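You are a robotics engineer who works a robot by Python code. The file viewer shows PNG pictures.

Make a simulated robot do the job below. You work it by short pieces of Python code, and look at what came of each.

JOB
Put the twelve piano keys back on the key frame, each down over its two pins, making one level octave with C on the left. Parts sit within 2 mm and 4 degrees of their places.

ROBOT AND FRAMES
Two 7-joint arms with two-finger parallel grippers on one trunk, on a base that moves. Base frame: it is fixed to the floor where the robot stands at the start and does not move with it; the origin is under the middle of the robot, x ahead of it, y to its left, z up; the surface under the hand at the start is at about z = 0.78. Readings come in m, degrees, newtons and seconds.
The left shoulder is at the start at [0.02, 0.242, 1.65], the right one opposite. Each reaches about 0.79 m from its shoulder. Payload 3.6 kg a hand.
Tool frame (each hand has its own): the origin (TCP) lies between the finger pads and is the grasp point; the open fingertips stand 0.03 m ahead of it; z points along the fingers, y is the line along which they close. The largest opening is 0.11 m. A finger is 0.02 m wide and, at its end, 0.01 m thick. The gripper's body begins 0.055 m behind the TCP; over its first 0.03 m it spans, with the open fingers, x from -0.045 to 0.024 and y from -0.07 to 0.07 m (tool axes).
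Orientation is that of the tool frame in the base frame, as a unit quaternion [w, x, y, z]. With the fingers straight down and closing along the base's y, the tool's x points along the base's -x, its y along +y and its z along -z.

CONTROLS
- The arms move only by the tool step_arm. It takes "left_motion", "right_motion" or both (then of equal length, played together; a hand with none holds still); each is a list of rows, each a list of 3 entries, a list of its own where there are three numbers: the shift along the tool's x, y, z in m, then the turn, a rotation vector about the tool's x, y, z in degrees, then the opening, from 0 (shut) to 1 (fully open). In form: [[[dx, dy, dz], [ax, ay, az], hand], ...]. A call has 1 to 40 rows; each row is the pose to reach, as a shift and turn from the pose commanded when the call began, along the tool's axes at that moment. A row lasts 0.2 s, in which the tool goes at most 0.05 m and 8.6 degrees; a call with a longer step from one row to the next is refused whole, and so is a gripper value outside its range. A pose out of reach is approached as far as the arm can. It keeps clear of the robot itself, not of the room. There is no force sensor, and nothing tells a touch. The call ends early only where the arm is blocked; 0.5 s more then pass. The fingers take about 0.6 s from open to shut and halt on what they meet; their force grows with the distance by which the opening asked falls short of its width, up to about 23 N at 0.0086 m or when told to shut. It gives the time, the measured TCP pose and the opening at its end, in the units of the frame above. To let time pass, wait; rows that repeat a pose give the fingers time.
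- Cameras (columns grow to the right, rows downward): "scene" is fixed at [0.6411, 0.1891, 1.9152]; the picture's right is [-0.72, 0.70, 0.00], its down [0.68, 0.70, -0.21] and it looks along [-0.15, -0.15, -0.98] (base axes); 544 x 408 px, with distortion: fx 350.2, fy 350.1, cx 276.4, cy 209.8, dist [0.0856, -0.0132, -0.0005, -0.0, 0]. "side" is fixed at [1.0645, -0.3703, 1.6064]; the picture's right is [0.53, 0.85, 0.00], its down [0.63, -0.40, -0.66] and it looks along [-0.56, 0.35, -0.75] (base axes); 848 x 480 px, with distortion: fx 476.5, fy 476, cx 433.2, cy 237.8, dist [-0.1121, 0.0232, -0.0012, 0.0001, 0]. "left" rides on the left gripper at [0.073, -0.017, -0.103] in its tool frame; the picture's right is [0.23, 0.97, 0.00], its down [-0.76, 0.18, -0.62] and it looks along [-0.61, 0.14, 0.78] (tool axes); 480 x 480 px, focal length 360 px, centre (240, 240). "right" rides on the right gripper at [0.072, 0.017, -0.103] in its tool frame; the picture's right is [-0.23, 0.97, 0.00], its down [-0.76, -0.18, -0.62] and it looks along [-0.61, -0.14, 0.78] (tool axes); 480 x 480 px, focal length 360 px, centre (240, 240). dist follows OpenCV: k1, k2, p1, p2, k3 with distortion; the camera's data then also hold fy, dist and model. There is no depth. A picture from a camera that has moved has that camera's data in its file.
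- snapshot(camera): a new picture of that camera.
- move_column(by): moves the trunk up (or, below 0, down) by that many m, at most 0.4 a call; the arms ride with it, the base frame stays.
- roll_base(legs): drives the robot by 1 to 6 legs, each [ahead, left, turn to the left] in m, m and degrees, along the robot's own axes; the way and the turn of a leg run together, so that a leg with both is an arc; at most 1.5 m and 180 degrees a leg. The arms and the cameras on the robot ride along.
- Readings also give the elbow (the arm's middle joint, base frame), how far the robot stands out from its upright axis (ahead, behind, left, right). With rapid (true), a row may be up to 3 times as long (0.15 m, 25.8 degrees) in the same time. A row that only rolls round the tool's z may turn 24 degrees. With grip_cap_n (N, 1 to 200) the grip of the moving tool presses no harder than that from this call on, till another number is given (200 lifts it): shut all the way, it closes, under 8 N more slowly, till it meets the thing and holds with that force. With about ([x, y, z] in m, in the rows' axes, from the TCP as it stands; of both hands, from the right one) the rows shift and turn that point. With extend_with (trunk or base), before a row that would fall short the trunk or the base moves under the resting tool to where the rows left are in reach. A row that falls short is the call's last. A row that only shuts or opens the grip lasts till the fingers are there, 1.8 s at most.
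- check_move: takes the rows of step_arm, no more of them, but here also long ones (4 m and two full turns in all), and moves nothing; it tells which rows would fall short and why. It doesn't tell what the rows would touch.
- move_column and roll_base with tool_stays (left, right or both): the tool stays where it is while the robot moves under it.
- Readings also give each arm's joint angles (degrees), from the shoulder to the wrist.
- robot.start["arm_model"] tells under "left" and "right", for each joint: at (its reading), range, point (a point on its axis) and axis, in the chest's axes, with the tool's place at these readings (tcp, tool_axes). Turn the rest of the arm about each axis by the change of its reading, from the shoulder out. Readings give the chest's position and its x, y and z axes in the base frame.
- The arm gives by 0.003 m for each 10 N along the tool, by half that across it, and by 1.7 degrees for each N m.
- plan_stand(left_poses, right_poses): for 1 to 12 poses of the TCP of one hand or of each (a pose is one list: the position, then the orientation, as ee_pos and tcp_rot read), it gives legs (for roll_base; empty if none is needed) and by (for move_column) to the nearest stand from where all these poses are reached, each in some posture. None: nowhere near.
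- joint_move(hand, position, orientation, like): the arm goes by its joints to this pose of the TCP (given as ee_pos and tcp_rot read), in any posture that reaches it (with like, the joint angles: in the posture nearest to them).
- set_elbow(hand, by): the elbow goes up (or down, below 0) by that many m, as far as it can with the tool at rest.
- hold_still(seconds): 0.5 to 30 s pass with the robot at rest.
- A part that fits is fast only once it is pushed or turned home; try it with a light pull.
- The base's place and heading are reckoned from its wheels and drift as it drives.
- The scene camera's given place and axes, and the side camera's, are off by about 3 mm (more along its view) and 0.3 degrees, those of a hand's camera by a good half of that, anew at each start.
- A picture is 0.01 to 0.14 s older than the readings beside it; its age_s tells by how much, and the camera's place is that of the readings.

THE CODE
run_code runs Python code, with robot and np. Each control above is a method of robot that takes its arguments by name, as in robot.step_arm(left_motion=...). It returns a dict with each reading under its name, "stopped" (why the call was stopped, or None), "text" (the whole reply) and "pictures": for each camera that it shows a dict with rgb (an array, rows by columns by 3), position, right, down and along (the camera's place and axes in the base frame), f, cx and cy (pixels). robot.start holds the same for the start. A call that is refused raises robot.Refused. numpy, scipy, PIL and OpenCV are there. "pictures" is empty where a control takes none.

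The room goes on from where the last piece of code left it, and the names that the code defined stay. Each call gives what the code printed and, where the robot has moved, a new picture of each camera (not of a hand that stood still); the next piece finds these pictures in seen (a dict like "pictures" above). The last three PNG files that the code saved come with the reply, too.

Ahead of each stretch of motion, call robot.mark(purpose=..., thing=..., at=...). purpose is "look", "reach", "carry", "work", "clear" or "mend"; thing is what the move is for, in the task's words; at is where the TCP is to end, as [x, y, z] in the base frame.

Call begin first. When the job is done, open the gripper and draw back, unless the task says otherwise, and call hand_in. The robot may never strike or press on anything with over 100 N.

Request:
begin()

```text
The code runs in /workdir/runs/start0.
time_s: 0.0
left_ee_pos: [0.3917, 0.2502, 1.1385]
left_tcp_rot: [-0.001, 0.0, 1.0, 0.0]
left_width: 0.1102
left_joint angles: [10.1, -2.0, 4.1, 82.0, 34.1, -112.4, 32.9]
left_elbow: [0.1037, 0.2334, 1.349]
right_ee_pos: [0.3442, -0.0583, 1.131]
right_tcp_rot: [0.0, -0.001, 1.0, 0.0]
right_width: 0.11
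right_joint angles: [9.1, -4.5, -29.9, 80.4, 36.3, -110.2, 65.8]
right_elbow: [0.0943, -0.2036, 1.3488]
trunk travel left (down, up): [-0.763, 0.0]
robot x, y, heading: [0.004, 0.0016, 0.1]
stands out: [0.449, 0.27, 0.321, 0.299]
chest position: [0.0012, 0.0008, 1.6488]
chest axes: [[1.0, 0.0, 0.0007], [0.0, 1.0, -0.0001], [-0.0007, 0.0001, 1.0]]
at 0 s; pictures: scene, right, left, side
```

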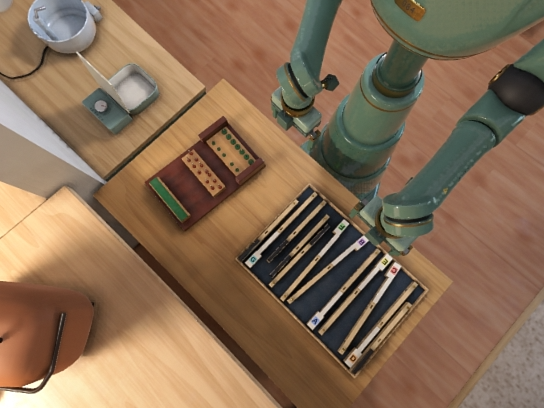

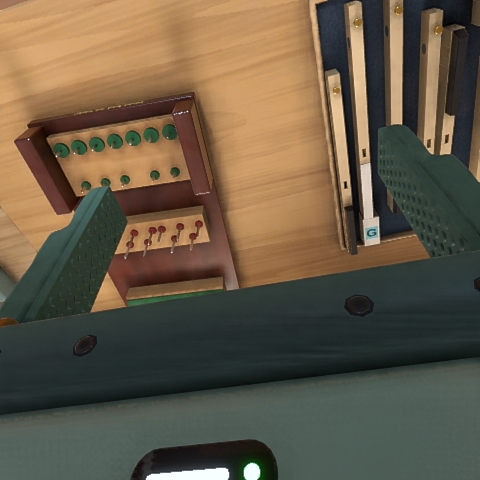

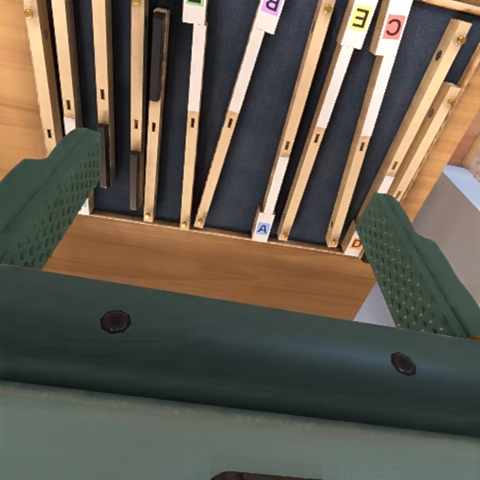

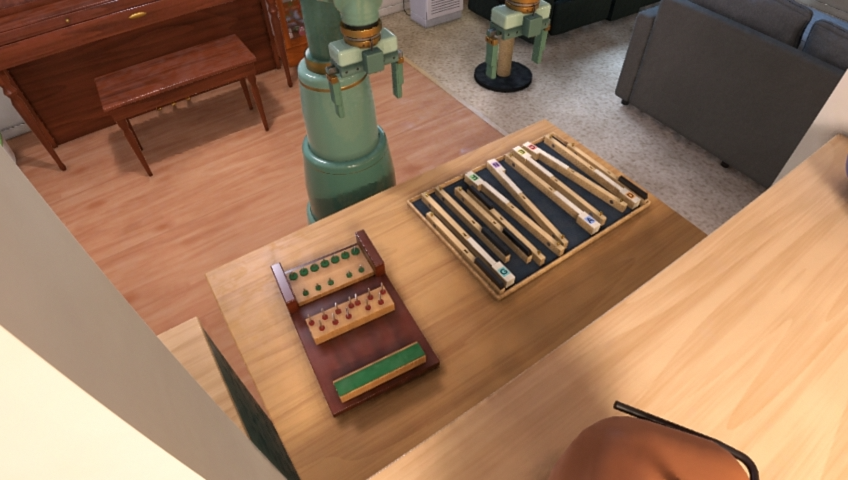

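```python
import cv2, json
from PIL import Image
S=robot.start
print(S.keys())
for k,p in S['pictures'].items():
    print(k,{a:(b if a!='rgb' else b.shape) for a,b in p.items()})
print(S['arm_model'])
def crop(p,x0,y0,x1,y1,s,name):
    im=p['rgb'] if isinstance(p,dict) else p
    c=cv2.resize(im[y0:y1,x0:x1],None,fx=s,fy=s,interpolation=cv2.INTER_CUBIC)
    Image.fromarray(c).save(name)
P0=S['pictures']
crop(P0['side'],250,210,460,430,5,'a.png')
crop(P0['side'],395,120,665,310,5,'b.png')
crop(P0['scene'],130,100,440,390,4,'c.png')
```

```text
dict_keys(['stopped', 'text', 'time_s', 'left_ee_pos', 'left_tcp_rot', 'left_width', 'left_joint angles', 'left_elbow', 'right_ee_pos', 'right_tcp_rot', 'right_width', 'right_joint angles', 'right_elbow', 'trunk travel left (down, up)', 'robot x, y, heading', 'stands out', 'chest position', 'chest axes', 'pictures', 'arm_model'])
scene {'position': array([0.6411, 0.1891, 1.9152]), 'right': array([-0.7169,  0.6972,  0.    ]), 'down': array([ 0.681 ,  0.7003, -0.214 ]), 'along': array([-0.1492, -0.1534, -0.9768]), 'f': 350.2, 'cx': 276.4, 'cy': 209.8, 'fy': 350.1, 'dist': array([ 0.0856, -0.0132, -0.0005, -0.    ,  0.    ]), 'model': 'radial', 'age_s': 0.069, 'rgb': (408, 544, 3)}
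right {'position': array([ 0.2719, -0.0414,  1.2346]), 'right': array([ 2.271e-01,  9.739e-01, -1.000e-04]), 'down': array([ 0.7619, -0.1776,  0.6228]), 'along': array([ 0.6065, -0.1414, -0.7824]), 'f': 360.4, 'cx': 240.0, 'cy': 240.0, 'age_s': 0.019, 'rgb': (480, 480, 3)}
left {'position': array([0.3195, 0.235 , 1.2419]), 'right': array([-0.2265,  0.974 , -0.0012]), 'down': array([0.762 , 0.178 , 0.6227]), 'along': array([ 0.6067,  0.1402, -0.7824]), 'f': 360.4, 'cx': 240.0, 'cy': 240.0, 'age_s': 0.025, 'rgb': (480, 480, 3)}
side {'position': array([ 1.0645, -0.3703,  1.6064]), 'right': array([0.5329, 0.8462, 0.    ]), 'down': array([ 0.6341, -0.3994, -0.6621]), 'along': array([-0.5602,  0.3528, -0.7494]), 'f': 476.5, 'cx': 433.2, 'cy': 237.8, 'fy': 476.0, 'dist': array([-1.121e-01,  2.320e-02, -1.200e-03,  1.000e-04,  0.000e+00]), 'model': 'radial', 'age_s': 0.066, 'rgb': (480, 848, 3)}
{'left': {'at': [10.11, -1.96, 4.13, 81.96, 34.09, -112.36, 32.91], 'range': [[-66.0, 170.0], [-23.0, 147.0], [-147.0, 147.0], [2.0, 144.0], [-164.0, 164.0], [-164.0, 164.0], [-172.0, 172.0]], 'point': [[0.0195, 0.1736, 0.0003], [0.0195, 0.2416, 0.0003], [0.036, 0.2384, -0.0918], [0.103, 0.233, -0.3016], [0.196, 0.2379, -0.3277], [0.3913, 0.2509, -0.3211], [0.3912, 0.2509, -0.3761]], 'axis': [[0.0, -1.0, -0.0001], [0.9844, 0.0, 0.1758], [-0.1757, 0.0342, 0.9838], [0.065, -0.9968, 0.0462], [-0.9972, -0.0665, -0.0337], [-0.47, -0.7268, 0.5009], [0.0014, 0.0001, 1.0]], 'slides': [False, False, False, False, False, False, False], 'tcp': [0.391, 0.2509, -0.5111], 'tool_axes': [[-1.0, 0.0002, 0.0014], [0.0002, 1.0, -0.0001], [-0.0014, -0.0001, -1.0]]}, 'right': {'at': [9.08, -4.51, -29.88, 80.36, 36.33, -110.23, 65.83], 'range': [[-66.0, 170.0], [-23.0, 147.0], [-147.0, 147.0], [2.0, 144.0],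 [-164.0, 164.0], [-164.0, 164.0], [-172.0, 172.0]], 'point': [[0.0195, -0.1738, 0.0002], [0.0195, -0.2418, 0.0002], [0.0343, -0.2345, -0.0919], [0.0935, -0.2028, -0.3018], [0.1735, -0.1566, -0.3301], [0.3428, -0.0582, -0.3285], [0.3428, -0.0582, -0.3835]], 'axis': [[0.0, -1.0, -0.0001], [-0.9874, 0.0, -0.158], [0.1575, 0.0786, -0.9844], [0.5026, -0.8644, 0.0114], [0.8644, 0.5027, 0.0084], [0.7896, -0.3545, -0.5008], [-0.0008, 0.0, -1.0]], 'slides': [False, False, False, False, False, False, False], 'tcp': [0.3426, -0.0582, -0.5185], 'tool_axes': [[-1.0, -0.0001, 0.0008], [-0.0001, 1.0, 0.0], [-0.0008, 0.0, -1.0]]}}
at 0 s; pictures: a.png, b.png, c.png
```

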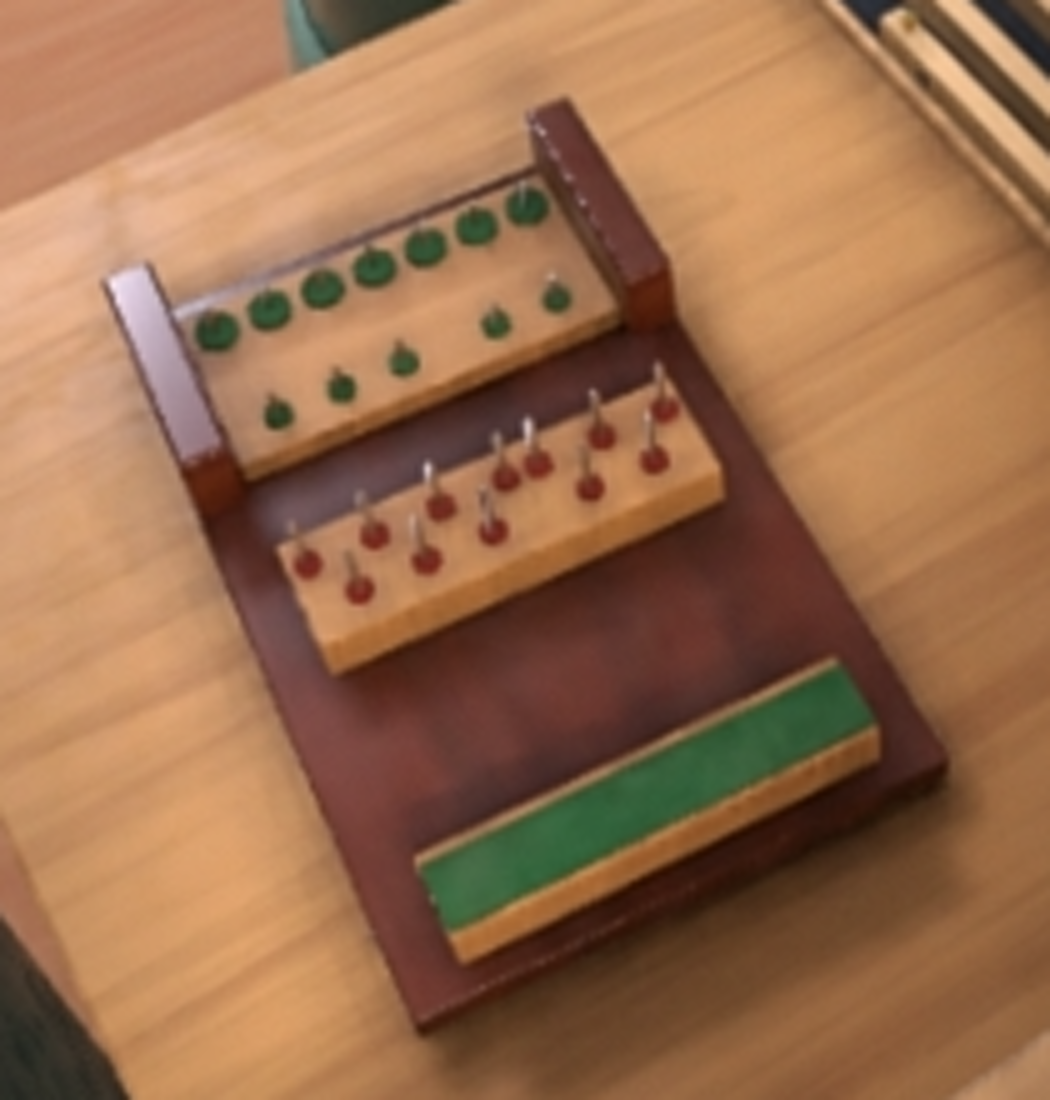

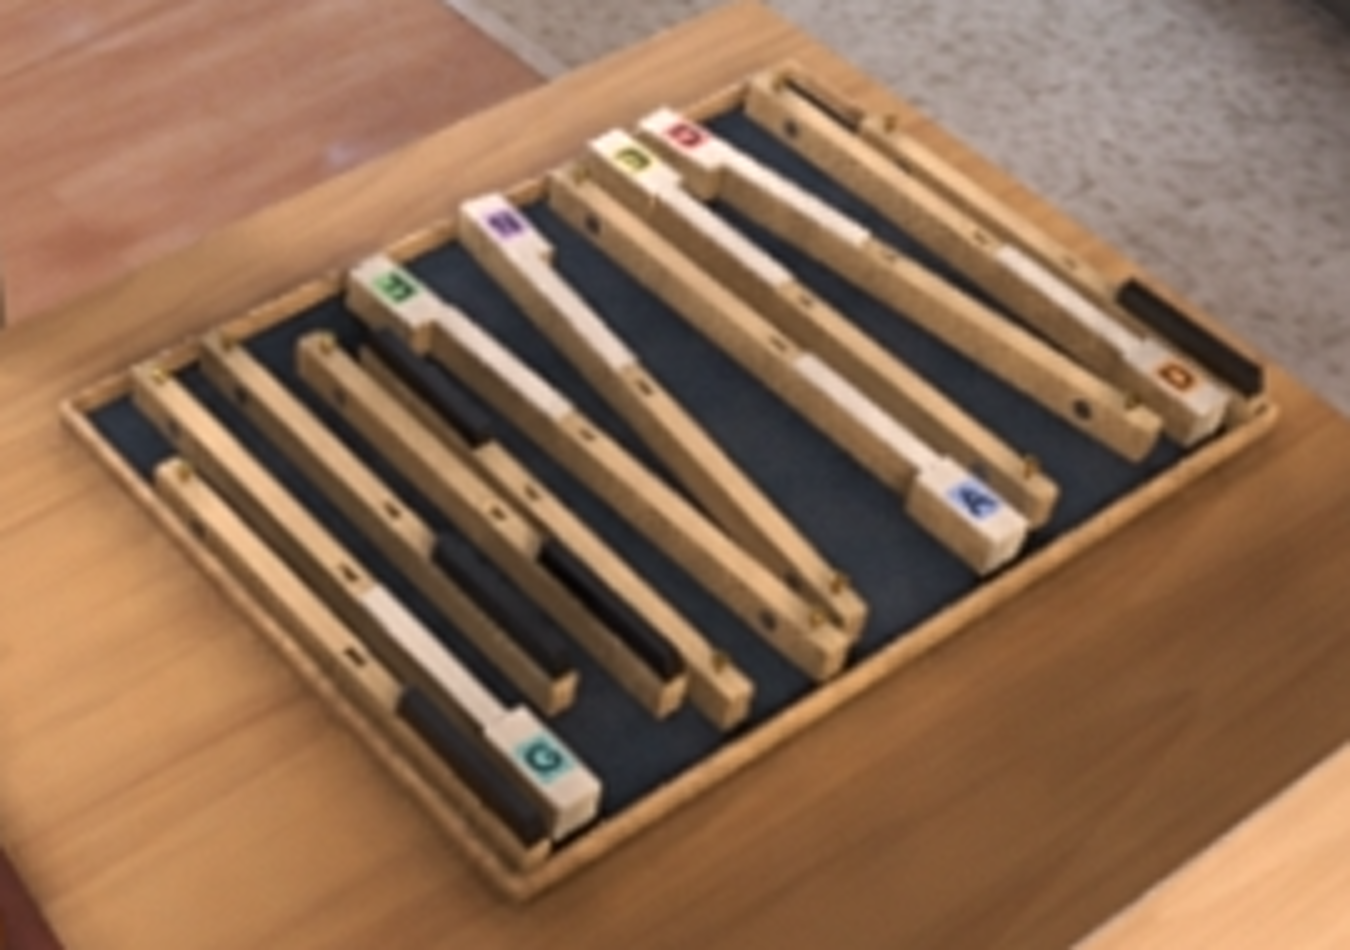

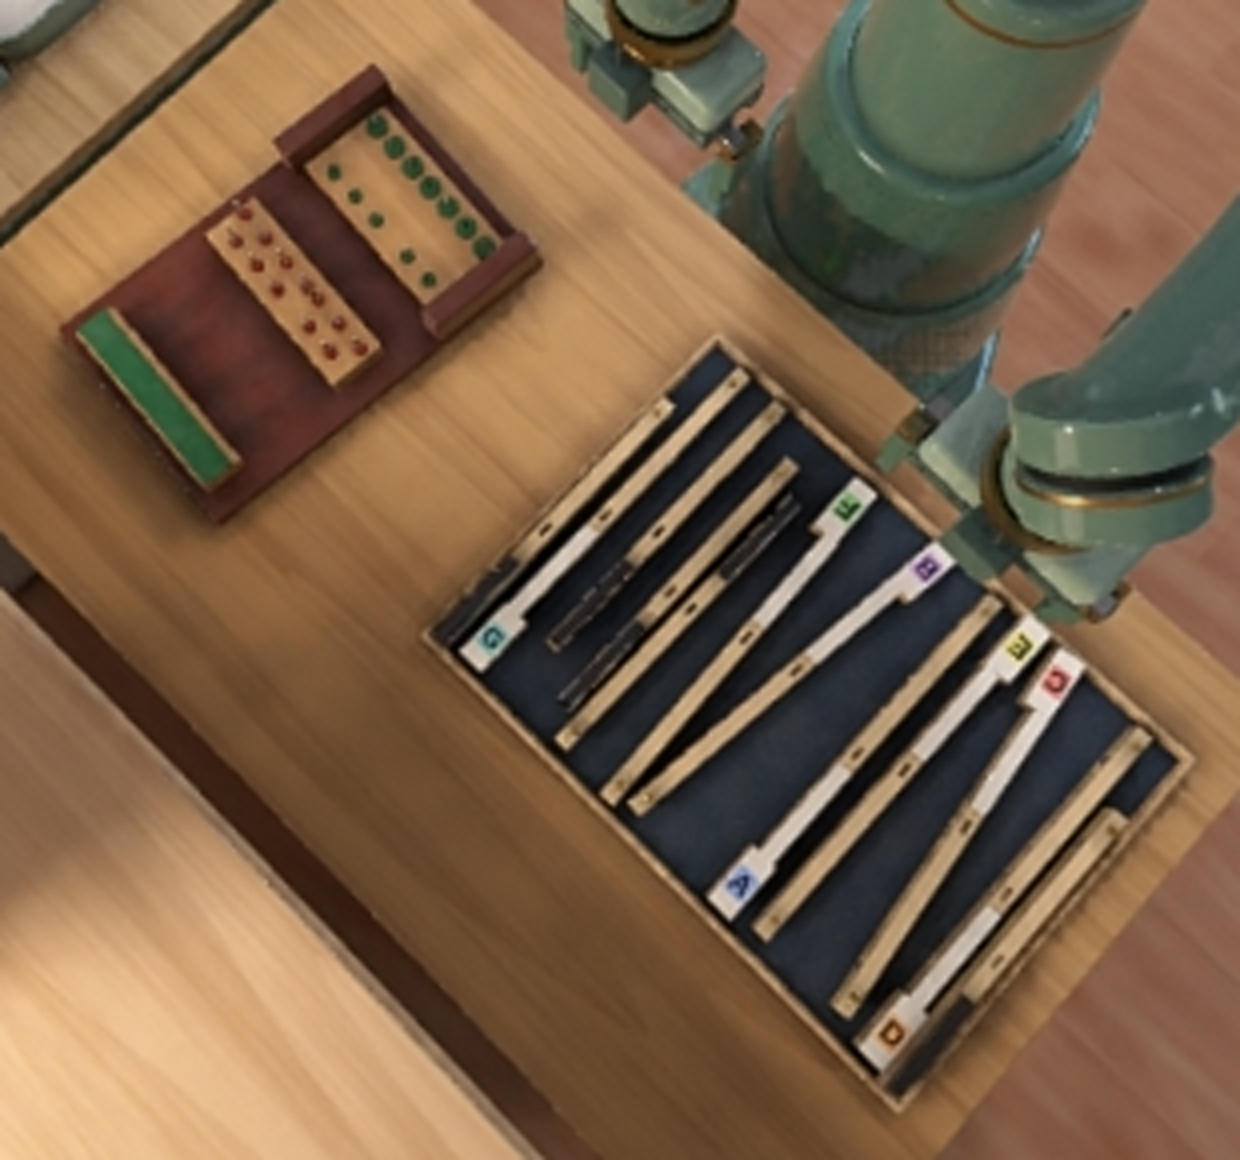

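```python
crop(P0['right'],0,70,260,320,5,'a.png')
crop(P0['right'],290,0,480,280,5,'b.png')
crop(P0['left'],0,0,480,280,3,'c.png')
```

```text
at 0 s; pictures: a.png, b.png, c.png
```

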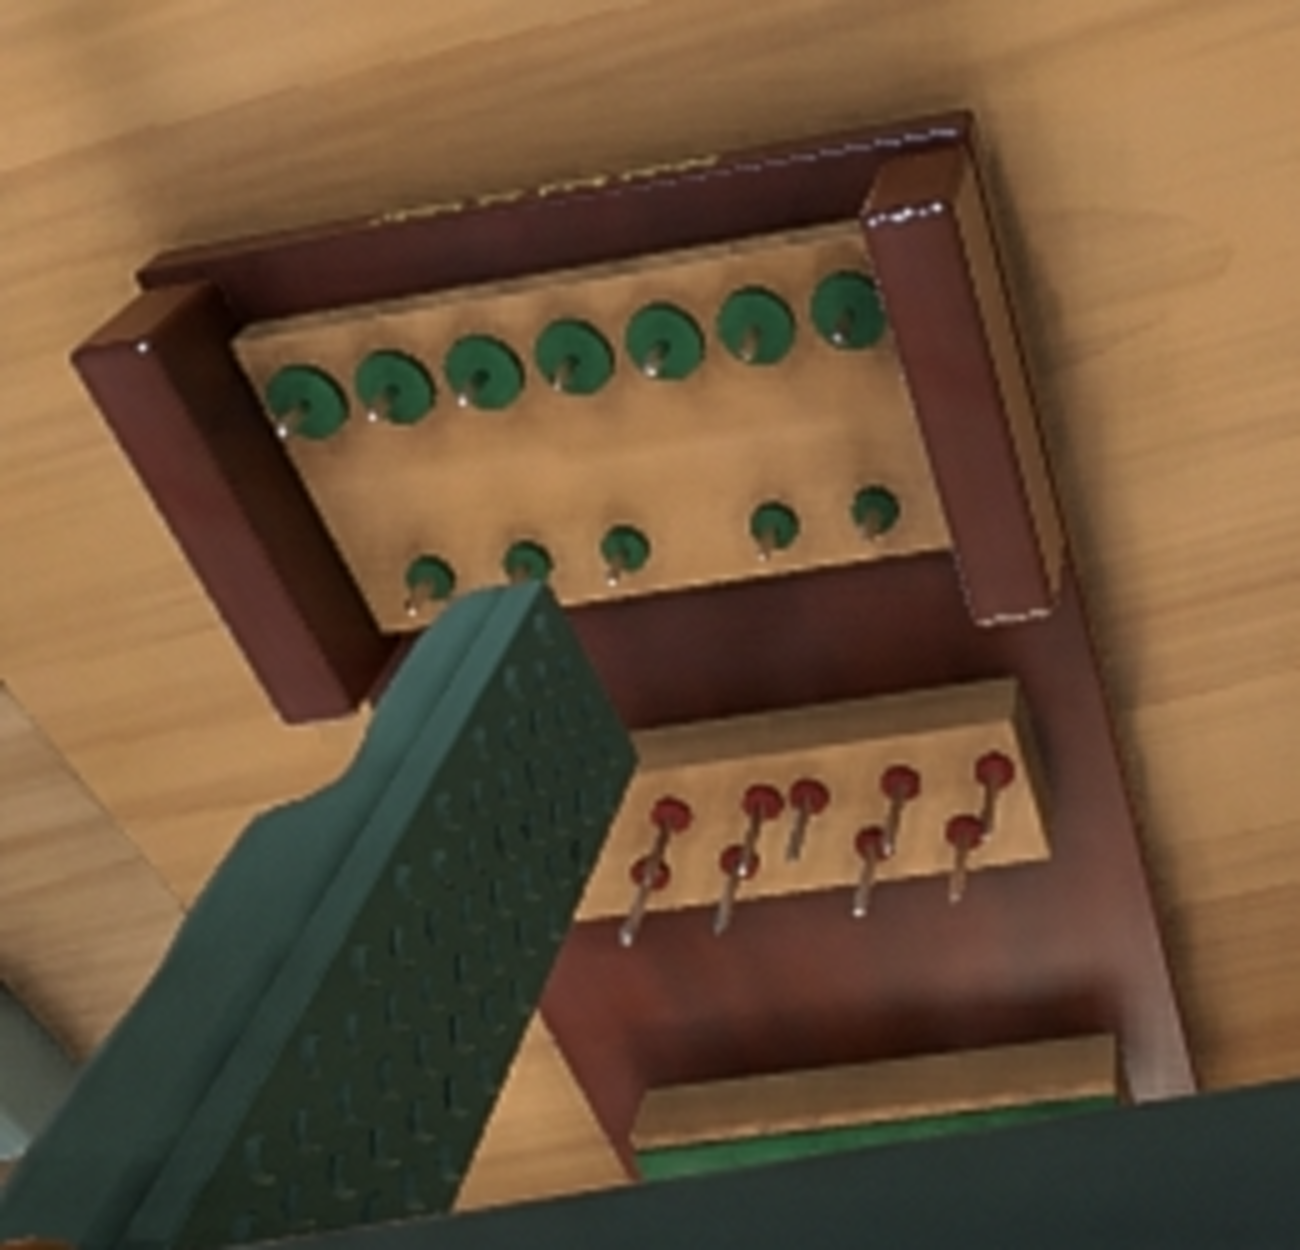

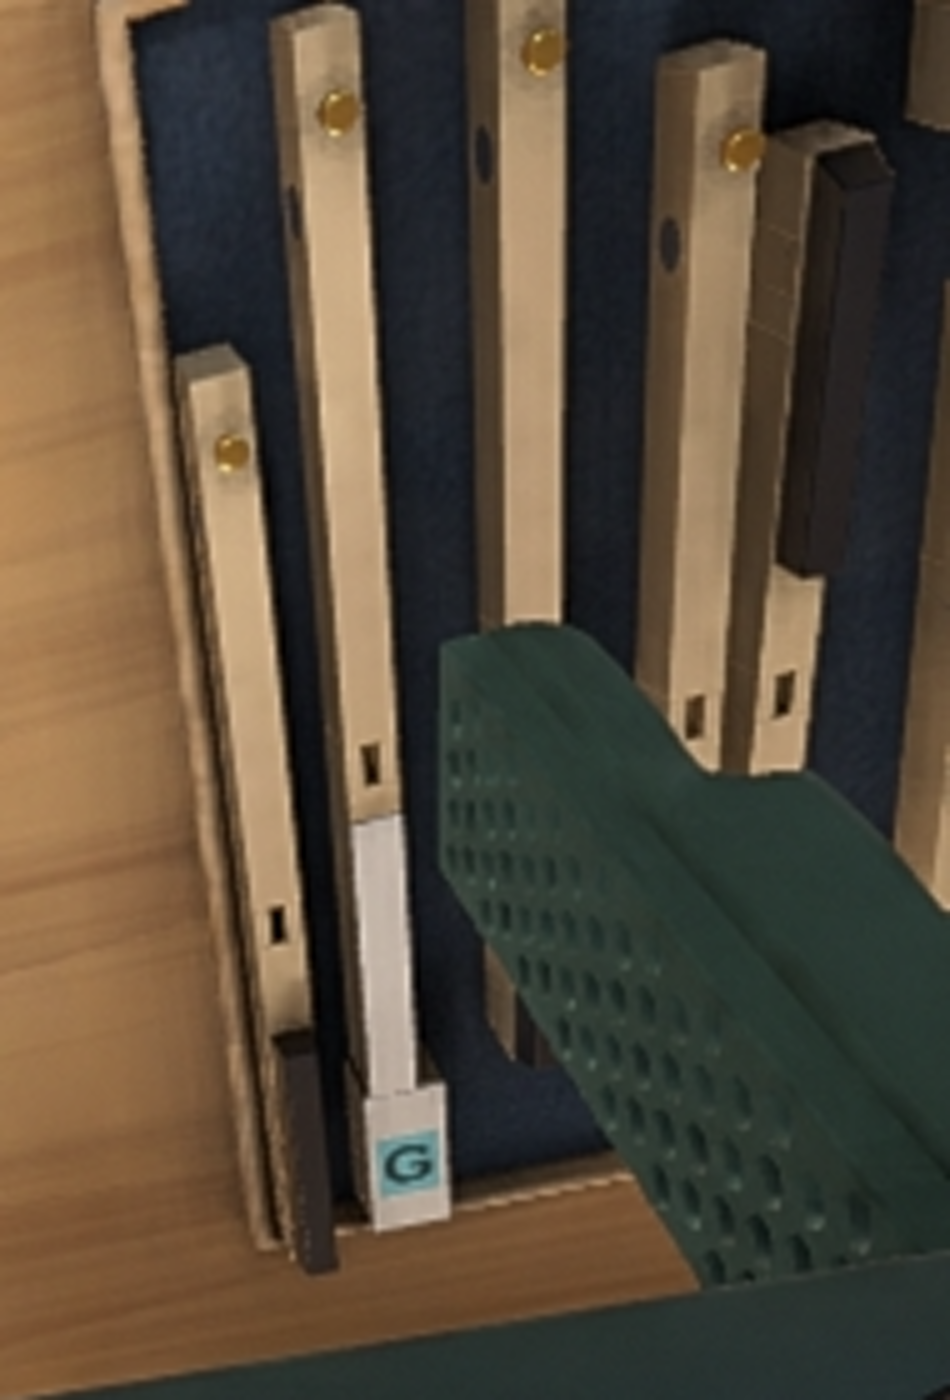

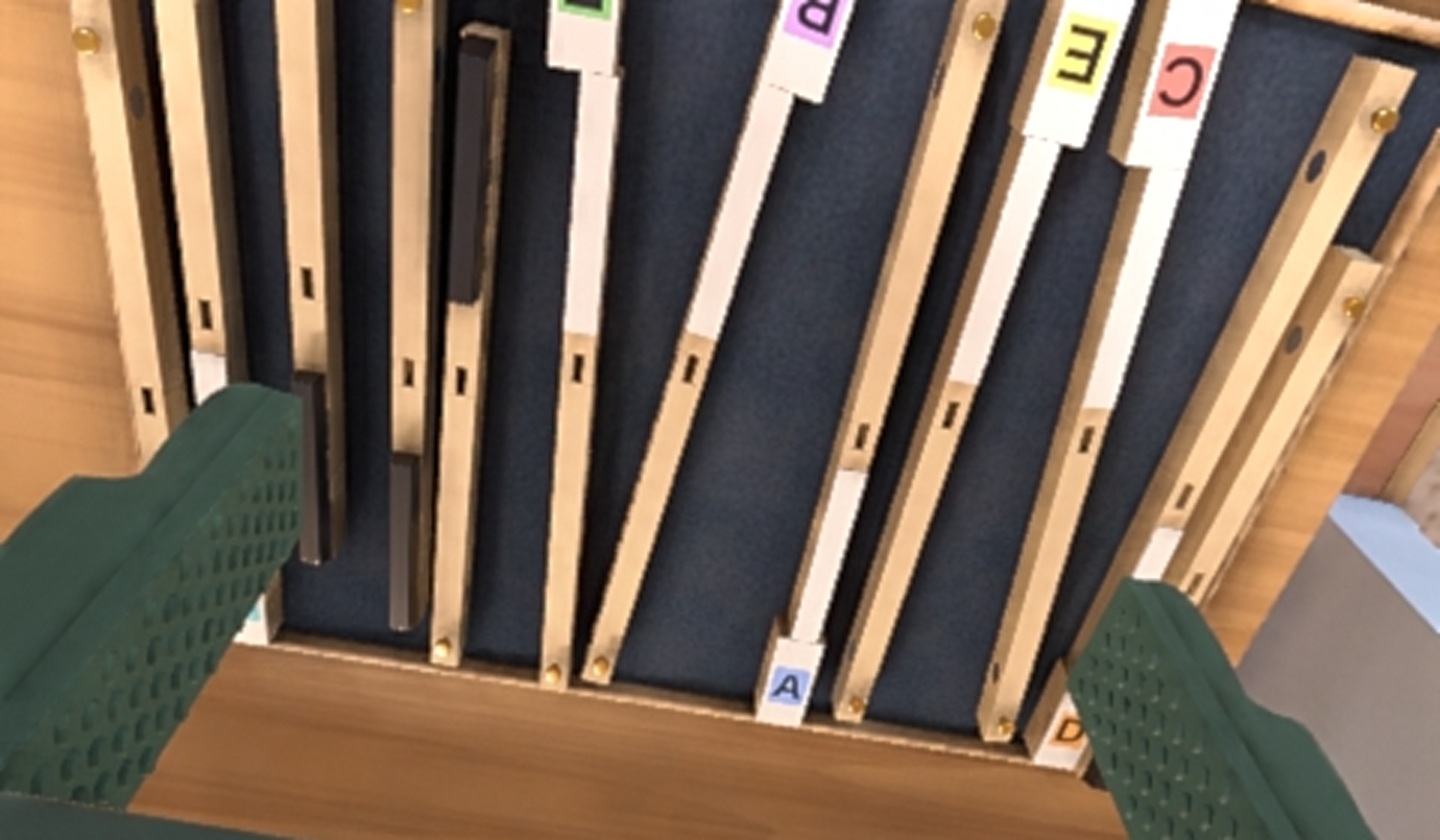

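```python
from scipy.spatial.transform import Rotation as Rot
from scipy.optimize import least_squares
from scipy import ndimage as ndi
np.set_printoptions(precision=4,suppress=True,linewidth=160)
def camR(p):
    R=np.array([p['right'],p['down'],p['along']],float)
    u,s,vt=np.linalg.svd(R); return u@vt
def camK(p): return np.array([[p['f'],0,p['cx']],[0,p.get('fy',p['f']),p['cy']],[0,0,1.]])
def proj(p,X):
    X=np.asarray(X,float); sh=X.shape[:-1]; X=X.reshape(-1,3)
    c=(X-p['position'])@camR(p).T
    x=c[:,0]/c[:,2]; y=c[:,1]/c[:,2]
    if 'dist' in p:
        k1,k2,p1,p2,k3=p['dist']; r2=x*x+y*y; r=1+k1*r2+k2*r2*r2+k3*r2**3
        x,y=x*r+2*p1*x*y+p2*(r2+2*x*x), y*r+p1*(r2+2*y*y)+2*p2*x*y
    return np.stack([p['f']*x+p['cx'],p.get('fy',p['f'])*y+p['cy']],-1).reshape(sh+(2,))
def ray(p,uv):
    uv=np.asarray(uv,float).reshape(-1,1,2)
    n=cv2.undistortPoints(uv,camK(p),np.array(p.get('dist',np.zeros(5)),float)).reshape(-1,2)
    d=np.c_[n,np.ones(len(n))]@camR(p); return d/np.linalg.norm(d,axis=1,keepdims=True)
def onz(p,uv,z):
    d=ray(p,uv); t=(z-p['position'][2])/d[:,2]; return p['position']+d*t[:,None]
def tri(obs):
    A=np.zeros((3,3));b=np.zeros(3)
    for p,uv in obs:
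        d=ray(p,uv)[0]; M=np.eye(3)-np.outer(d,d); A+=M; b+=M@p['position']
    X=np.linalg.solve(A,b)
    return X,[np.round(proj(p,X)-uv,2) for p,uv in obs]
def ortho(p,x0,x1,y0,y1,z,res=0.0005):
    # picture: up = +x, left = +y
    xs=np.arange(x1,x0,-res); ys=np.arange(y1,y0,-res)
    G=np.stack(np.broadcast_arrays(xs[:,None],ys[None,:],z),-1)
    uv=proj(p,G).astype(np.float32)
    return cv2.remap(p['rgb'],uv[...,0],uv[...,1],cv2.INTER_CUBIC)
def blobs(p,kind,box,amin=4):
    x0,y0,x1,y1=box; im=p['rgb'][y0:y1,x0:x1].astype(float)
    r,g,b=im[...,0],im[...,1],im[...,2]
    m=(g>r*1.0) if kind=='g' else (r>g*1.9)
    L,n=ndi.label(m); out=[]
    for i in range(1,n+1):
        k=ndi.binary_fill_holes(L==i)
        if k.sum()>=amin:
            yy,xx=np.nonzero(k); out.append((round(xx.mean()+x0,2),round(yy.mean()+y0,2),int(k.sum())))
    return out
print(blobs(P0['side'],'g',(280,240,375,300)))
print(blobs(P0['scene'],'g',(200,120,260,180)))
print(blobs(P0['right'],'g',(45,115,190,195)))
print(blobs(P0['side'],'r',(300,280,395,340)))
print(blobs(P0['scene'],'r',(180,145,230,195)))
print(blobs(P0['right'],'r',(120,215,210,255)))
```

```text
[(np.float64(355.09), np.float64(250.94), 32), (np.float64(344.97), np.float64(255.17), 35), (np.float64(334.62), np.float64(259.32), 37), (np.float64(324.62), np.float64(263.32), 37), (np.float64(314.03), np.float64(267.65), 34), (np.float64(303.54), np.float64(271.56), 39), (np.float64(361.0), np.float64(269.71), 7), (np.float64(293.11), np.float64(276.27), 37), (np.float64(349.0), np.float64(275.0), 9), (np.float64(330.5), np.float64(282.2), 10), (np.float64(318.0), np.float64(287.5), 10), (np.float64(305.36), np.float64(292.91), 11)]
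[(np.float64(223.71), np.float64(131.5), 14), (np.float64(228.29), np.float64(136.5), 14), (np.float64(232.71), np.float64(141.5), 14), (np.float64(237.13), np.float64(146.47), 15), (np.float64(241.5), np.float64(151.5), 14), (np.float64(246.0), np.float64(156.5), 16), (np.float64(250.33), np.float64(161.25), 12)]
[(np.float64(169.17), np.float64(131.46), 166), (np.float64(151.0), np.float64(134.41), 158), (np.float64(132.46), np.float64(137.71), 164), (np.float64(114.28), np.float64(140.7), 165), (np.float64(96.3), np.float64(143.83), 165), (np.float64(78.48), np.float64(146.71), 153), (np.float64(61.09), np.float64(149.63), 158), (np.float64(174.65), np.float64(170.78), 40), (np.float64(154.7), np.float64(174.27), 44), (np.float64(124.82), np.float64(179.09), 45), (np.float64(101.59), np.float64(189.02), 202), (np.float64(85.78), np.float64(184.6), 40)]
[(np.float64(341.98), np.float64(289.97), 202), (np.float64(385.14), np.float64(282.64), 56), (np.float64(382.58), np.float64(291.68), 19), (np.float64(390.14), np.float64(293.86), 7), (np.float64(370.0), np.float64(297.1), 20), (np.float64(380.45), np.float64(301.85), 20), (np.float64(357.18), np.float64(302.82), 22), (np.float64(350.89), np.float64(305.42), 19), (np.float64(367.79), np.float64(307.37), 19), (np.float64(337.91), np.float64(311.09), 22), (np.float64(371.56), np.float64(327.7), 670), (np.float64(348.33), np.float64(316.22), 18), (np.float64(324.74), np.float64(316.95), 19), (np.float64(302.06), np.float64(321.68), 31), (np.float64(311.15), np.float64(322.65), 20), (np.float64(335.14), np.float64(322.0), 21), (np.float64(321.62), np.float64(327.76), 21)]
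[(np.float64(207.78), np.float64(146.44), 9), (np.float64(212.5), np.float64(151.0), 4), (np.float64(191.0), np.float64(153.5), 6), (np.float64(217.5), np.float64(157.0), 16), (np.float64(182.8), np.float64(165.94), 83), (np.float64(189.25), np.float64(160.0), 4), (np.float64(196.2), np.float64(159.6), 5), (np.float64(225.74), np.float64(166.58), 19), (np.float64(193.88), np.float64(166.12), 8), (np.float64(201.0), np.float64(165.6), 5), (np.float64(199.2), np.float64(172.4), 5), (np.float64(208.83), np.float64(174.33), 6), (np.float64(221.0), np.float64(179.29), 7), (np.float64(202.12), np.float64(185.68), 25), (np.float64(214.33), np.float64(181.17), 6), (np.float64(207.0), np.float64(181.5), 6), (np.float64(182.22), np.float64(187.47), 32), (np.float64(219.83), np.float64(187.17), 6), (np.float64(212.29), np.float64(188.0), 7)]
[(np.float64(198.45), np.float64(223.47), 38), (np.float64(179.72), np.float64(225.86), 36), (np.float64(161.28), np.float64(228.33), 36), (np.float64(152.19), np.float64(229.91), 43), (np.float64(133.79), np.float64(232.45), 38), (np.float64(192.71), np.float64(235.32), 34), (np.float64(173.11), np.float64(237.68), 19), (np.float64(145.62), np.float64(241.19), 16), (np.float64(127.38), np.float64(243.75), 8), (np.float64(131.9), np.float64(245.2), 10), (np.float64(121.5), np.float64(254.0), 4)]
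at 0 s; pictures: none, as the robot has not moved
```

```python
sd,sc,rt,lf=P0['side'],P0['scene'],P0['right'],P0['left']
gs=[(355.09,250.94),(344.97,255.17),(334.62,259.32),(324.62,263.32),(314.03,267.65),(303.54,271.56),(293.11,276.27)]
gc=[(250.6,161.4),(246,156.5),(241.5,151.5),(237.13,146.47),(232.71,141.5),(228.29,136.5),(223.71,131.5)]
gr=[(169.4,131.46),(151,134.41),(132.46,137.71),(114.28,140.7),(96.3,143.83),(78.48,146.71),(61.09,149.63)]
for a,b,c in zip(gs,gc,gr):
    print(tri([(sd,a),(sc,b),(rt,c)]), tri([(sd,a),(rt,c)])[0])
for a,c in zip([(361,269.3),(349,274.5),(330.5,281.7),(305.36,292.4)],[(174.65,171.2),(154.7,174.6),(124.82,179.4),(85.78,185.2)]):
    print(tri([(sd,a),(rt,c)]))
for a,c in zip([(382.58,291.68),(370,297.1),(357.18,302.82),(350.89,305.42),(337.91,311.09),(380.45,301.85),(367.79,307.37),(348.33,316.22),(335.14,322)],[(198.45,223.47),(179.72,225.86),(161.28,228.6),(152.19,229.91),(133.79,232.45),(192.5,235.9),(174,238.3),(147.3,241.7),(129.5,244.3)]):
    print(tri([(sd,a),(rt,c)]))
```

```text
(array([ 0.4171, -0.1616,  0.8151]), [array([0.42, 0.68]), array([ 0.44, -0.74]), array([0.69, 1.05])]) [ 0.4155 -0.1617  0.8158]
(array([ 0.4159, -0.185 ,  0.8143]), [array([0.58, 0.75]), array([ 0.48, -0.81]), array([0.55, 1.12])]) [ 0.4141 -0.1851  0.8151]
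(array([ 0.4146, -0.2086,  0.8142]), [array([0.73, 0.75]), array([ 0.41, -0.88]), array([0.53, 0.99])]) [ 0.4128 -0.2088  0.815 ]
(array([ 0.4131, -0.2316,  0.8143]), [array([0.61, 0.71]), array([ 0.39, -0.84]), array([0.69, 0.97])]) [ 0.4114 -0.2318  0.815 ]
(array([ 0.4117, -0.2551,  0.8139]), [array([0.78, 0.69]), array([ 0.31, -0.88]), array([0.57, 0.79])]) [ 0.4101 -0.2555  0.8147]
(array([ 0.4101, -0.2783,  0.8143]), [array([0.83, 0.74]), array([ 0.35, -0.91]), array([0.54, 0.89])]) [ 0.4084 -0.2786  0.815 ]
(array([ 0.409 , -0.302 ,  0.8134]), [array([0.67, 0.7 ]), array([ 0.4 , -0.77]), array([0.44, 0.94])]) [ 0.4074 -0.3021  0.8139]
(array([ 0.4672, -0.1734,  0.8155]), [array([-0.07,  0.  ]), array([0.11, 0.02])])
(array([ 0.466 , -0.2006,  0.8152]), [array([0.03, 0.  ]), array([-0.05, -0.01])])
(array([ 0.4633, -0.2412,  0.816 ]), [array([0.14, 0.01]), array([-0.24, -0.03])])
(array([ 0.4601, -0.296 ,  0.8148]), [array([0.19, 0.03]), array([-0.31, -0.03])])
(array([ 0.5477, -0.1649,  0.8249]), [array([-0.31,  0.04]), array([0.44, 0.06])])
(array([ 0.5458, -0.1921,  0.8245]), [array([-0.24,  0.02]), array([0.35, 0.04])])
(array([ 0.5445, -0.2195,  0.8243]), [array([-0.11,  0.  ]), array([0.15, 0.02])])
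(array([ 0.5436, -0.2328,  0.8246]), [array([-0.12,  0.  ]), array([0.17, 0.02])])
(array([ 0.542 , -0.2601,  0.8244]), [array([-0.15, -0.  ]), array([0.21, 0.02])])
(array([ 0.5669, -0.1799,  0.8248]), [array([-0.27,  0.03]), array([0.37, 0.05])])
(array([ 0.5651, -0.2072,  0.8248]), [array([-0.38,  0.03]), array([0.51, 0.05])])
(array([ 0.5628, -0.248 ,  0.8238]), [array([-0.24,  0.  ]), array([0.32, 0.03])])
(array([ 0.5613, -0.2752,  0.824 ]), [array([-0.24, -0.01]), array([0.32, 0.02])])
at 0 s; pictures: none, as the robot has not moved
```

```python
def up(x,y,x0,y0,s): return ((x+0.5)/s-0.5+x0,(y+0.5)/s-0.5+y0)
sl_left=dict(k1=(148,400),G=(205,314),k2=(307,283),k3=(408,373),k4=(461,380),F=(578,367),B=(691,368),A=(862,437),E=(950,415),C=(1087,439),D=(1185,496),k5=(1196,585))
sl_side=dict(k1=(355,657),G=(348,574),k2=(393,509),k3=(497,513),k4=(532,492),F=(587,434),B=(645,387),A=(779,343),E=(806,301),C=(886,256),D=(983,239),k5=(1071,263))
sl_sc=dict(k1=(546,529),G=(603,516),k2=(659,532),k3=(671,592),k4=(691,608),F=(748,636),B=(797,670),A=(857,754),E=(905,770),C=(965,827),D=(1007,893),k5=(998,962))
sl_rt=dict(k1=(278,925),G=(372,765),k3=(695,717),k4=(784,693))
SL={}
for k in sl_left:
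    o=[(lf,up(*sl_left[k],0,0,3)),(sd,up(*sl_side[k],395,120,5))]
    X2=tri(o)[0]
    o.append((sc,up(*sl_sc[k],130,100,4)))
    if k in sl_rt:o.append((rt,up(*sl_rt[k],290,0,5)))
    X,r=tri(o);SL[k]=X2
    print(k,X2,X,r)
for n,p in (('a',lf),('b',sd),('c',sc)):
    Image.fromarray(ortho(p,0.33,0.73,-0.02,0.54,0.812,0.0004)).save(n+'.png')
```

```text
k1 [0.5414 0.0435 0.8122] [0.5427 0.043  0.81  ] [array([-0.4 , -0.43]), array([0.55, 1.2 ]), array([ 0.44, -1.02]), array([1.66, 1.01])]
G [0.4998 0.0686 0.8122] [0.5016 0.0678 0.8098] [array([-0.55,  0.  ]), array([0.6 , 1.38]), array([ 0.86, -1.1 ]), array([1.27, 1.35])]
k2 [0.4785 0.108  0.8133] [0.4804 0.1082 0.8128] [array([-0.29,  0.98]), array([0.84, 0.67]), array([ 0.53, -0.87])]
k3 [0.5055 0.1474 0.8128] [0.5067 0.1474 0.8097] [array([-0.03, -0.49]), array([0.52, 1.23]), array([ 0.33, -1.13]), array([2.15, 1.13])]
k4 [0.5036 0.1688 0.8132] [0.5048 0.1682 0.8103] [array([-0.47, -0.4 ]), array([0.19, 1.27]), array([ 0.46, -0.83]), array([2.4 , 1.01])]
F [0.4874 0.2142 0.8134] [0.4889 0.2145 0.8128] [array([-0.19,  0.73]), array([0.71, 0.5 ]), array([ 0.41, -0.76])]
B [0.4772 0.2583 0.8137] [0.4793 0.2588 0.8128] [array([-0.35,  1.  ]), array([0.97, 0.67]), array([ 0.58, -1.06])]
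A [0.4891 0.3338 0.8153] [0.4916 0.3342 0.8142] [array([-0.73,  1.18]), array([1.03, 0.76]), array([ 0.83, -1.16])]
E [0.4722 0.3666 0.8146] [0.4744 0.3673 0.8135] [array([-0.44,  1.25]), array([0.83, 0.69]), array([ 0.7, -1.1])]
C [0.4686 0.4254 0.8154] [0.4715 0.4262 0.8142] [array([-1.04,  1.47]), array([1.11, 0.8 ]), array([ 1.02, -1.37])]
D [0.4842 0.4796 0.8138] [0.486  0.4796 0.8134] [array([-0.73,  1.13]), array([0.39, 0.54]), array([ 0.76, -0.7 ])]
k5 [0.5231 0.505  0.8151] [0.5256 0.5058 0.814 ] [array([-0.81,  1.02]), array([0.94, 0.64]), array([ 0.86, -1.17])]
at 0 s; pictures: a.png, b.png, c.png
```

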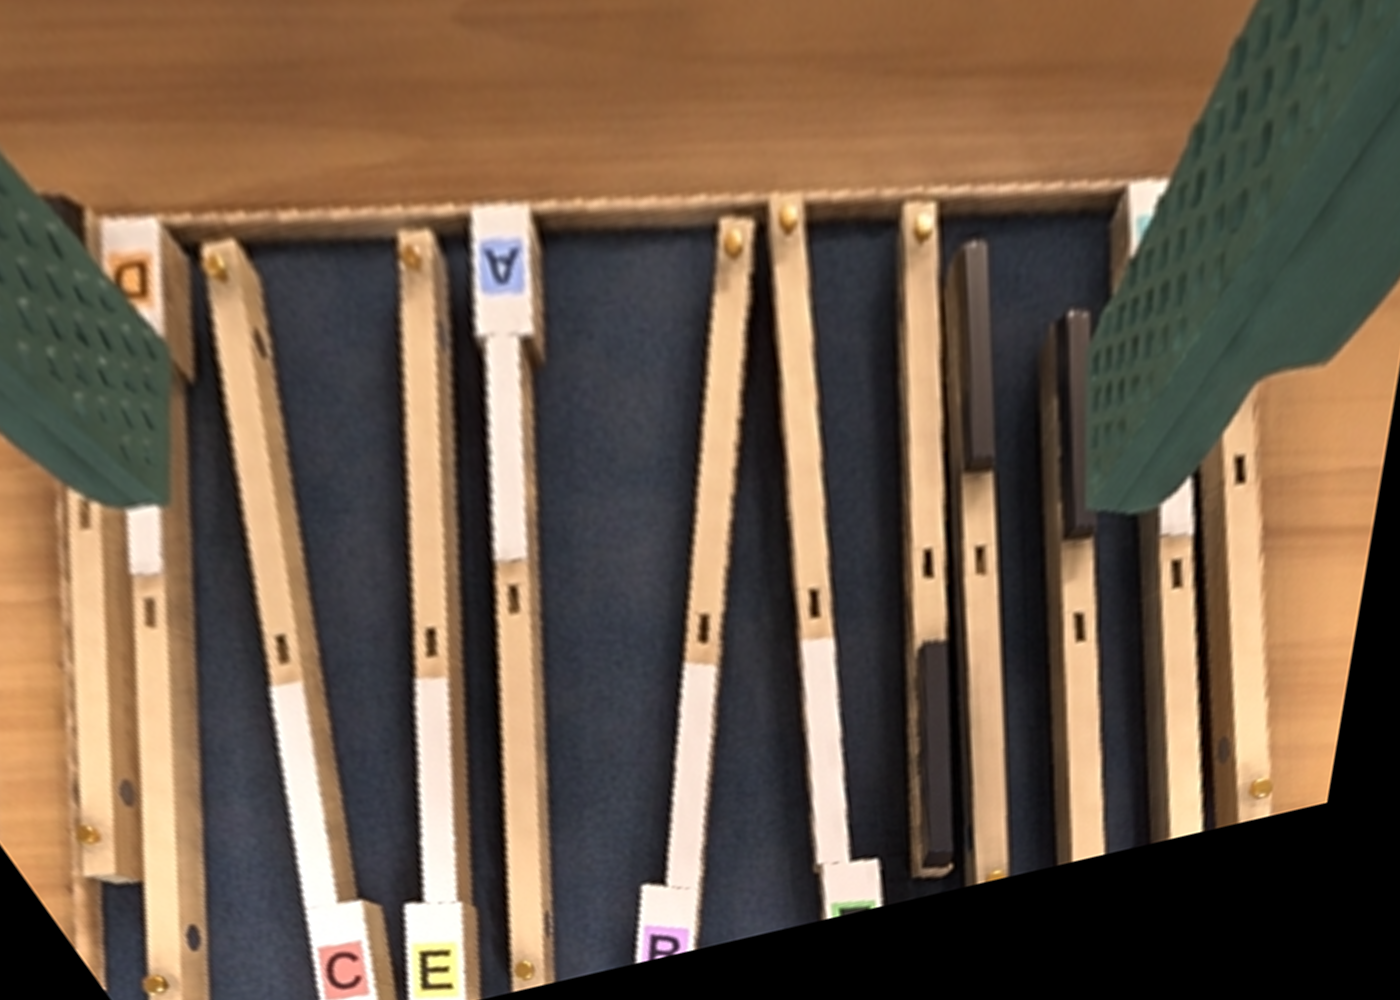

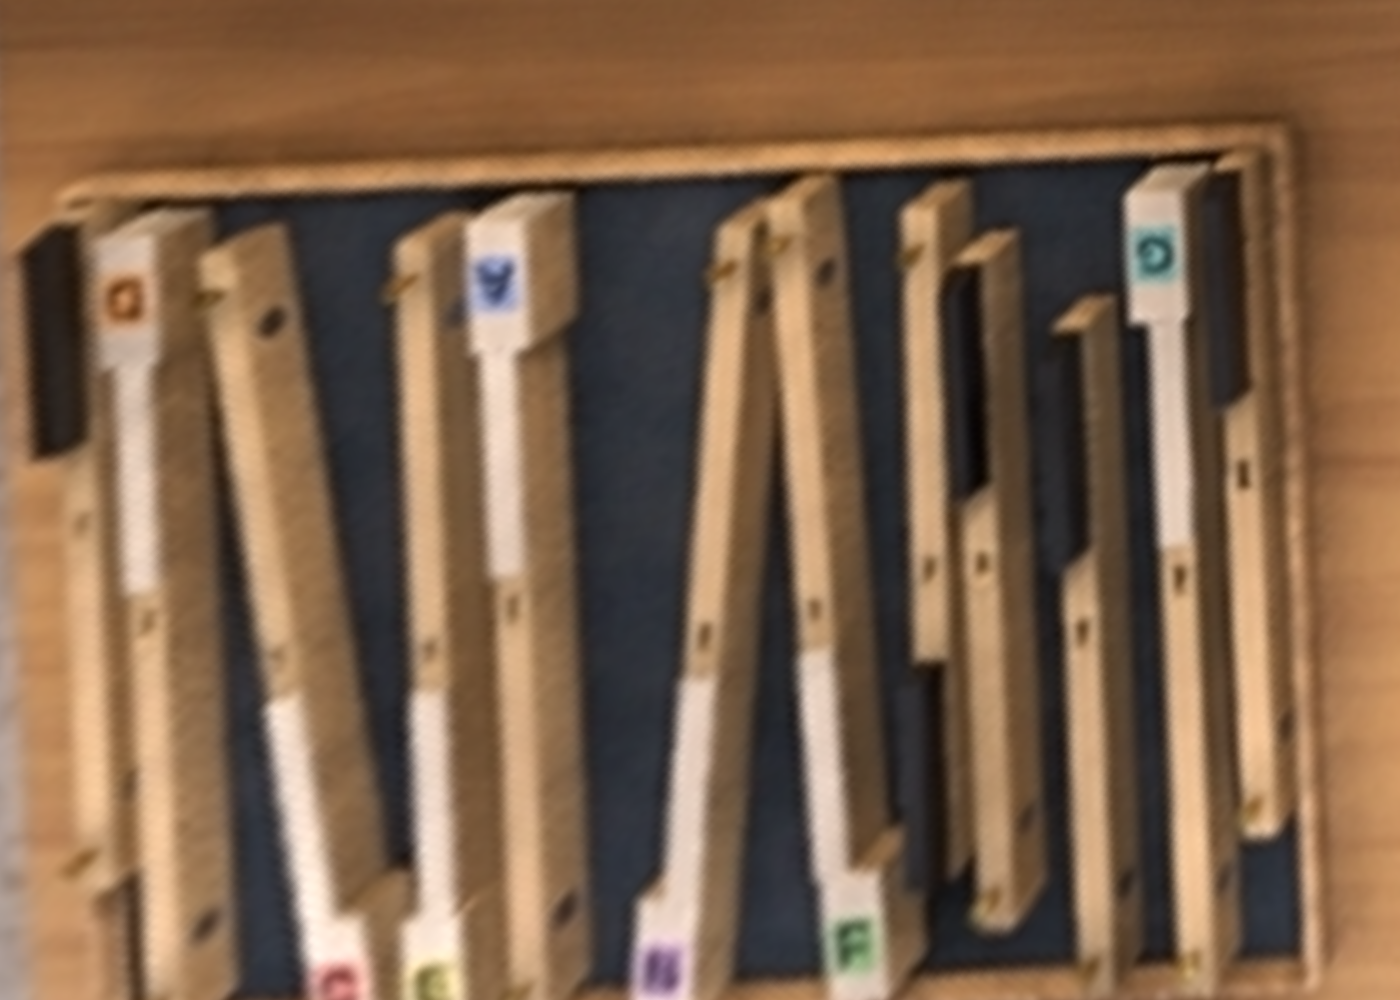

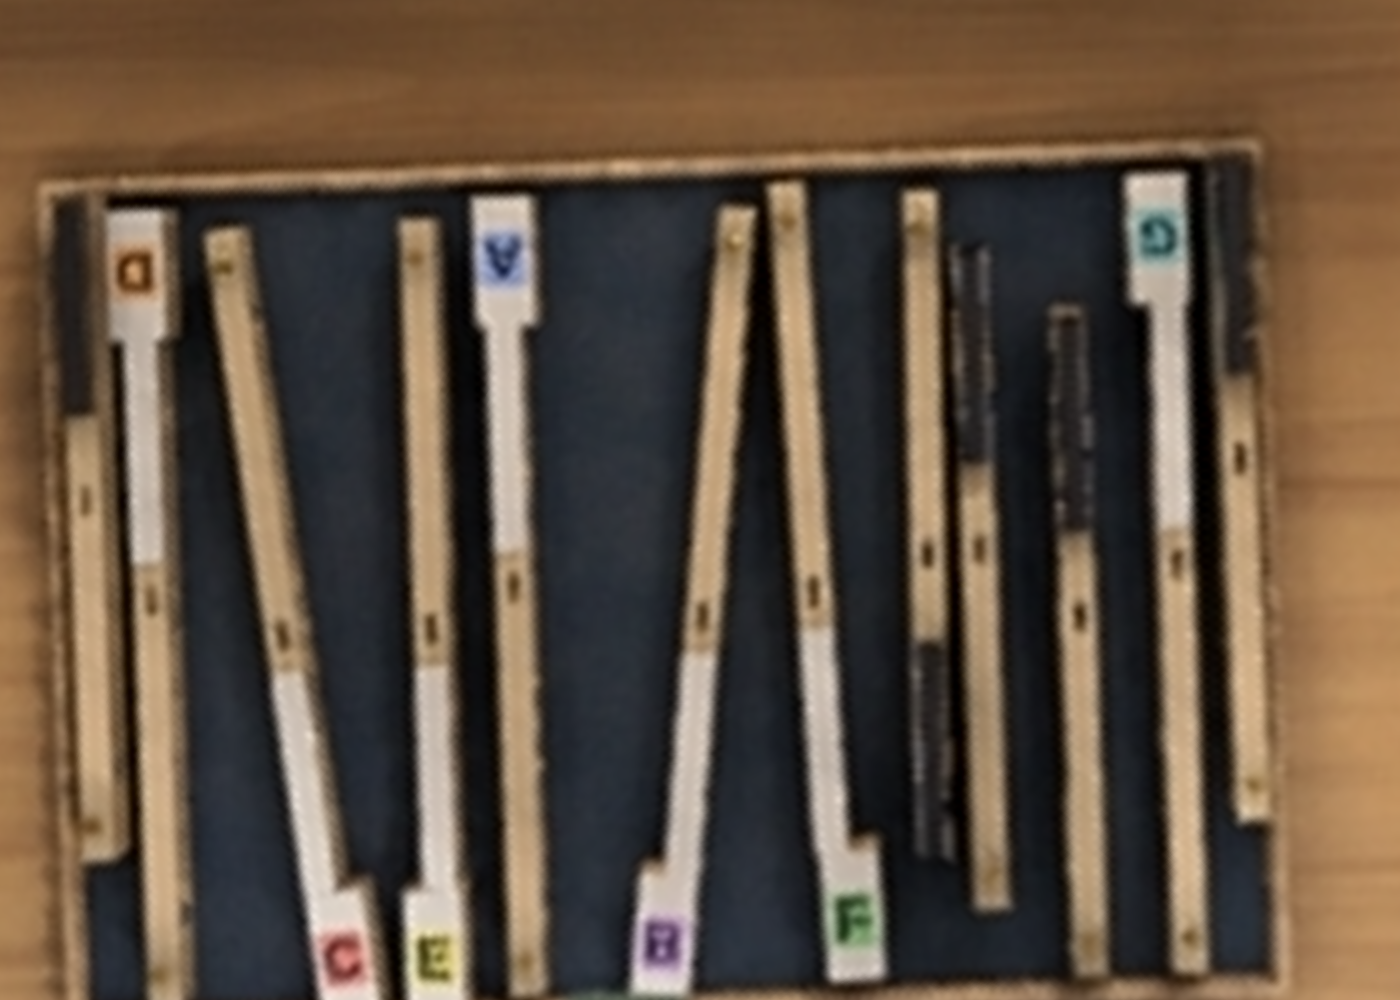

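```python
Image.fromarray(ortho(sd,-0.3,1.1,-0.8,0.8,0.78,0.00125)).save('a.png')
Image.fromarray(ortho(sc,-0.3,1.1,-0.8,0.8,0.78,0.00125)).save('b.png')
def Rdown(yaw):  # tool down; yaw (deg) about base z from default
    return Rot.from_euler('z',yaw,degrees=True)*Rot.from_quat([0,1,0,0])
def q_of(R):
    x,y,z,w=R.as_quat(); return [w,x,y,z]
def R_of(q): return Rot.from_quat([q[1],q[2],q[3],q[0]])
def pose(p,yaw): return [float(v) for v in p]+[float(v) for v in q_of(Rdown(yaw))]
poses=[pose((0.54,-0.16,0.87),-3.4),pose((0.53,-0.31,0.87),-3.4),pose((0.53,-0.31,0.95),-3.4),pose((0.56,0.505,0.84),182),pose((0.47,0.425,0.83),8),pose((0.58,0.043,0.84),182),pose((0.56,0.505,0.95),182)]
for h in ('left','right'):
    try: print(h,robot.plan_stand(**{h+'_poses':poses}))
    except Exception as e: print(e)
print(robot.plan_stand(left_poses=poses[3:5],right_poses=poses[:3]))
```

```text
left {'stopped': None, 'text': 'legs: [[0.0, 0.0, -30.0]]\nby: -0.6', 'legs': [[0.0, 0.0, -30.0]], 'by': -0.6, 'pictures': {}}
right {'stopped': None, 'text': 'legs: [[0.0, 0.225, 0.0], [0.0, 0.0, 30.0]]\nby: -0.6', 'legs': [[0.0, 0.225, 0.0], [0.0, 0.0, 30.0]], 'by': -0.6, 'pictures': {}}
{'stopped': None, 'text': 'legs: []\nby: -0.7', 'legs': [], 'by': -0.7, 'pictures': {}}
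at 0 s; pictures: scene, side, a.png, b.png
```

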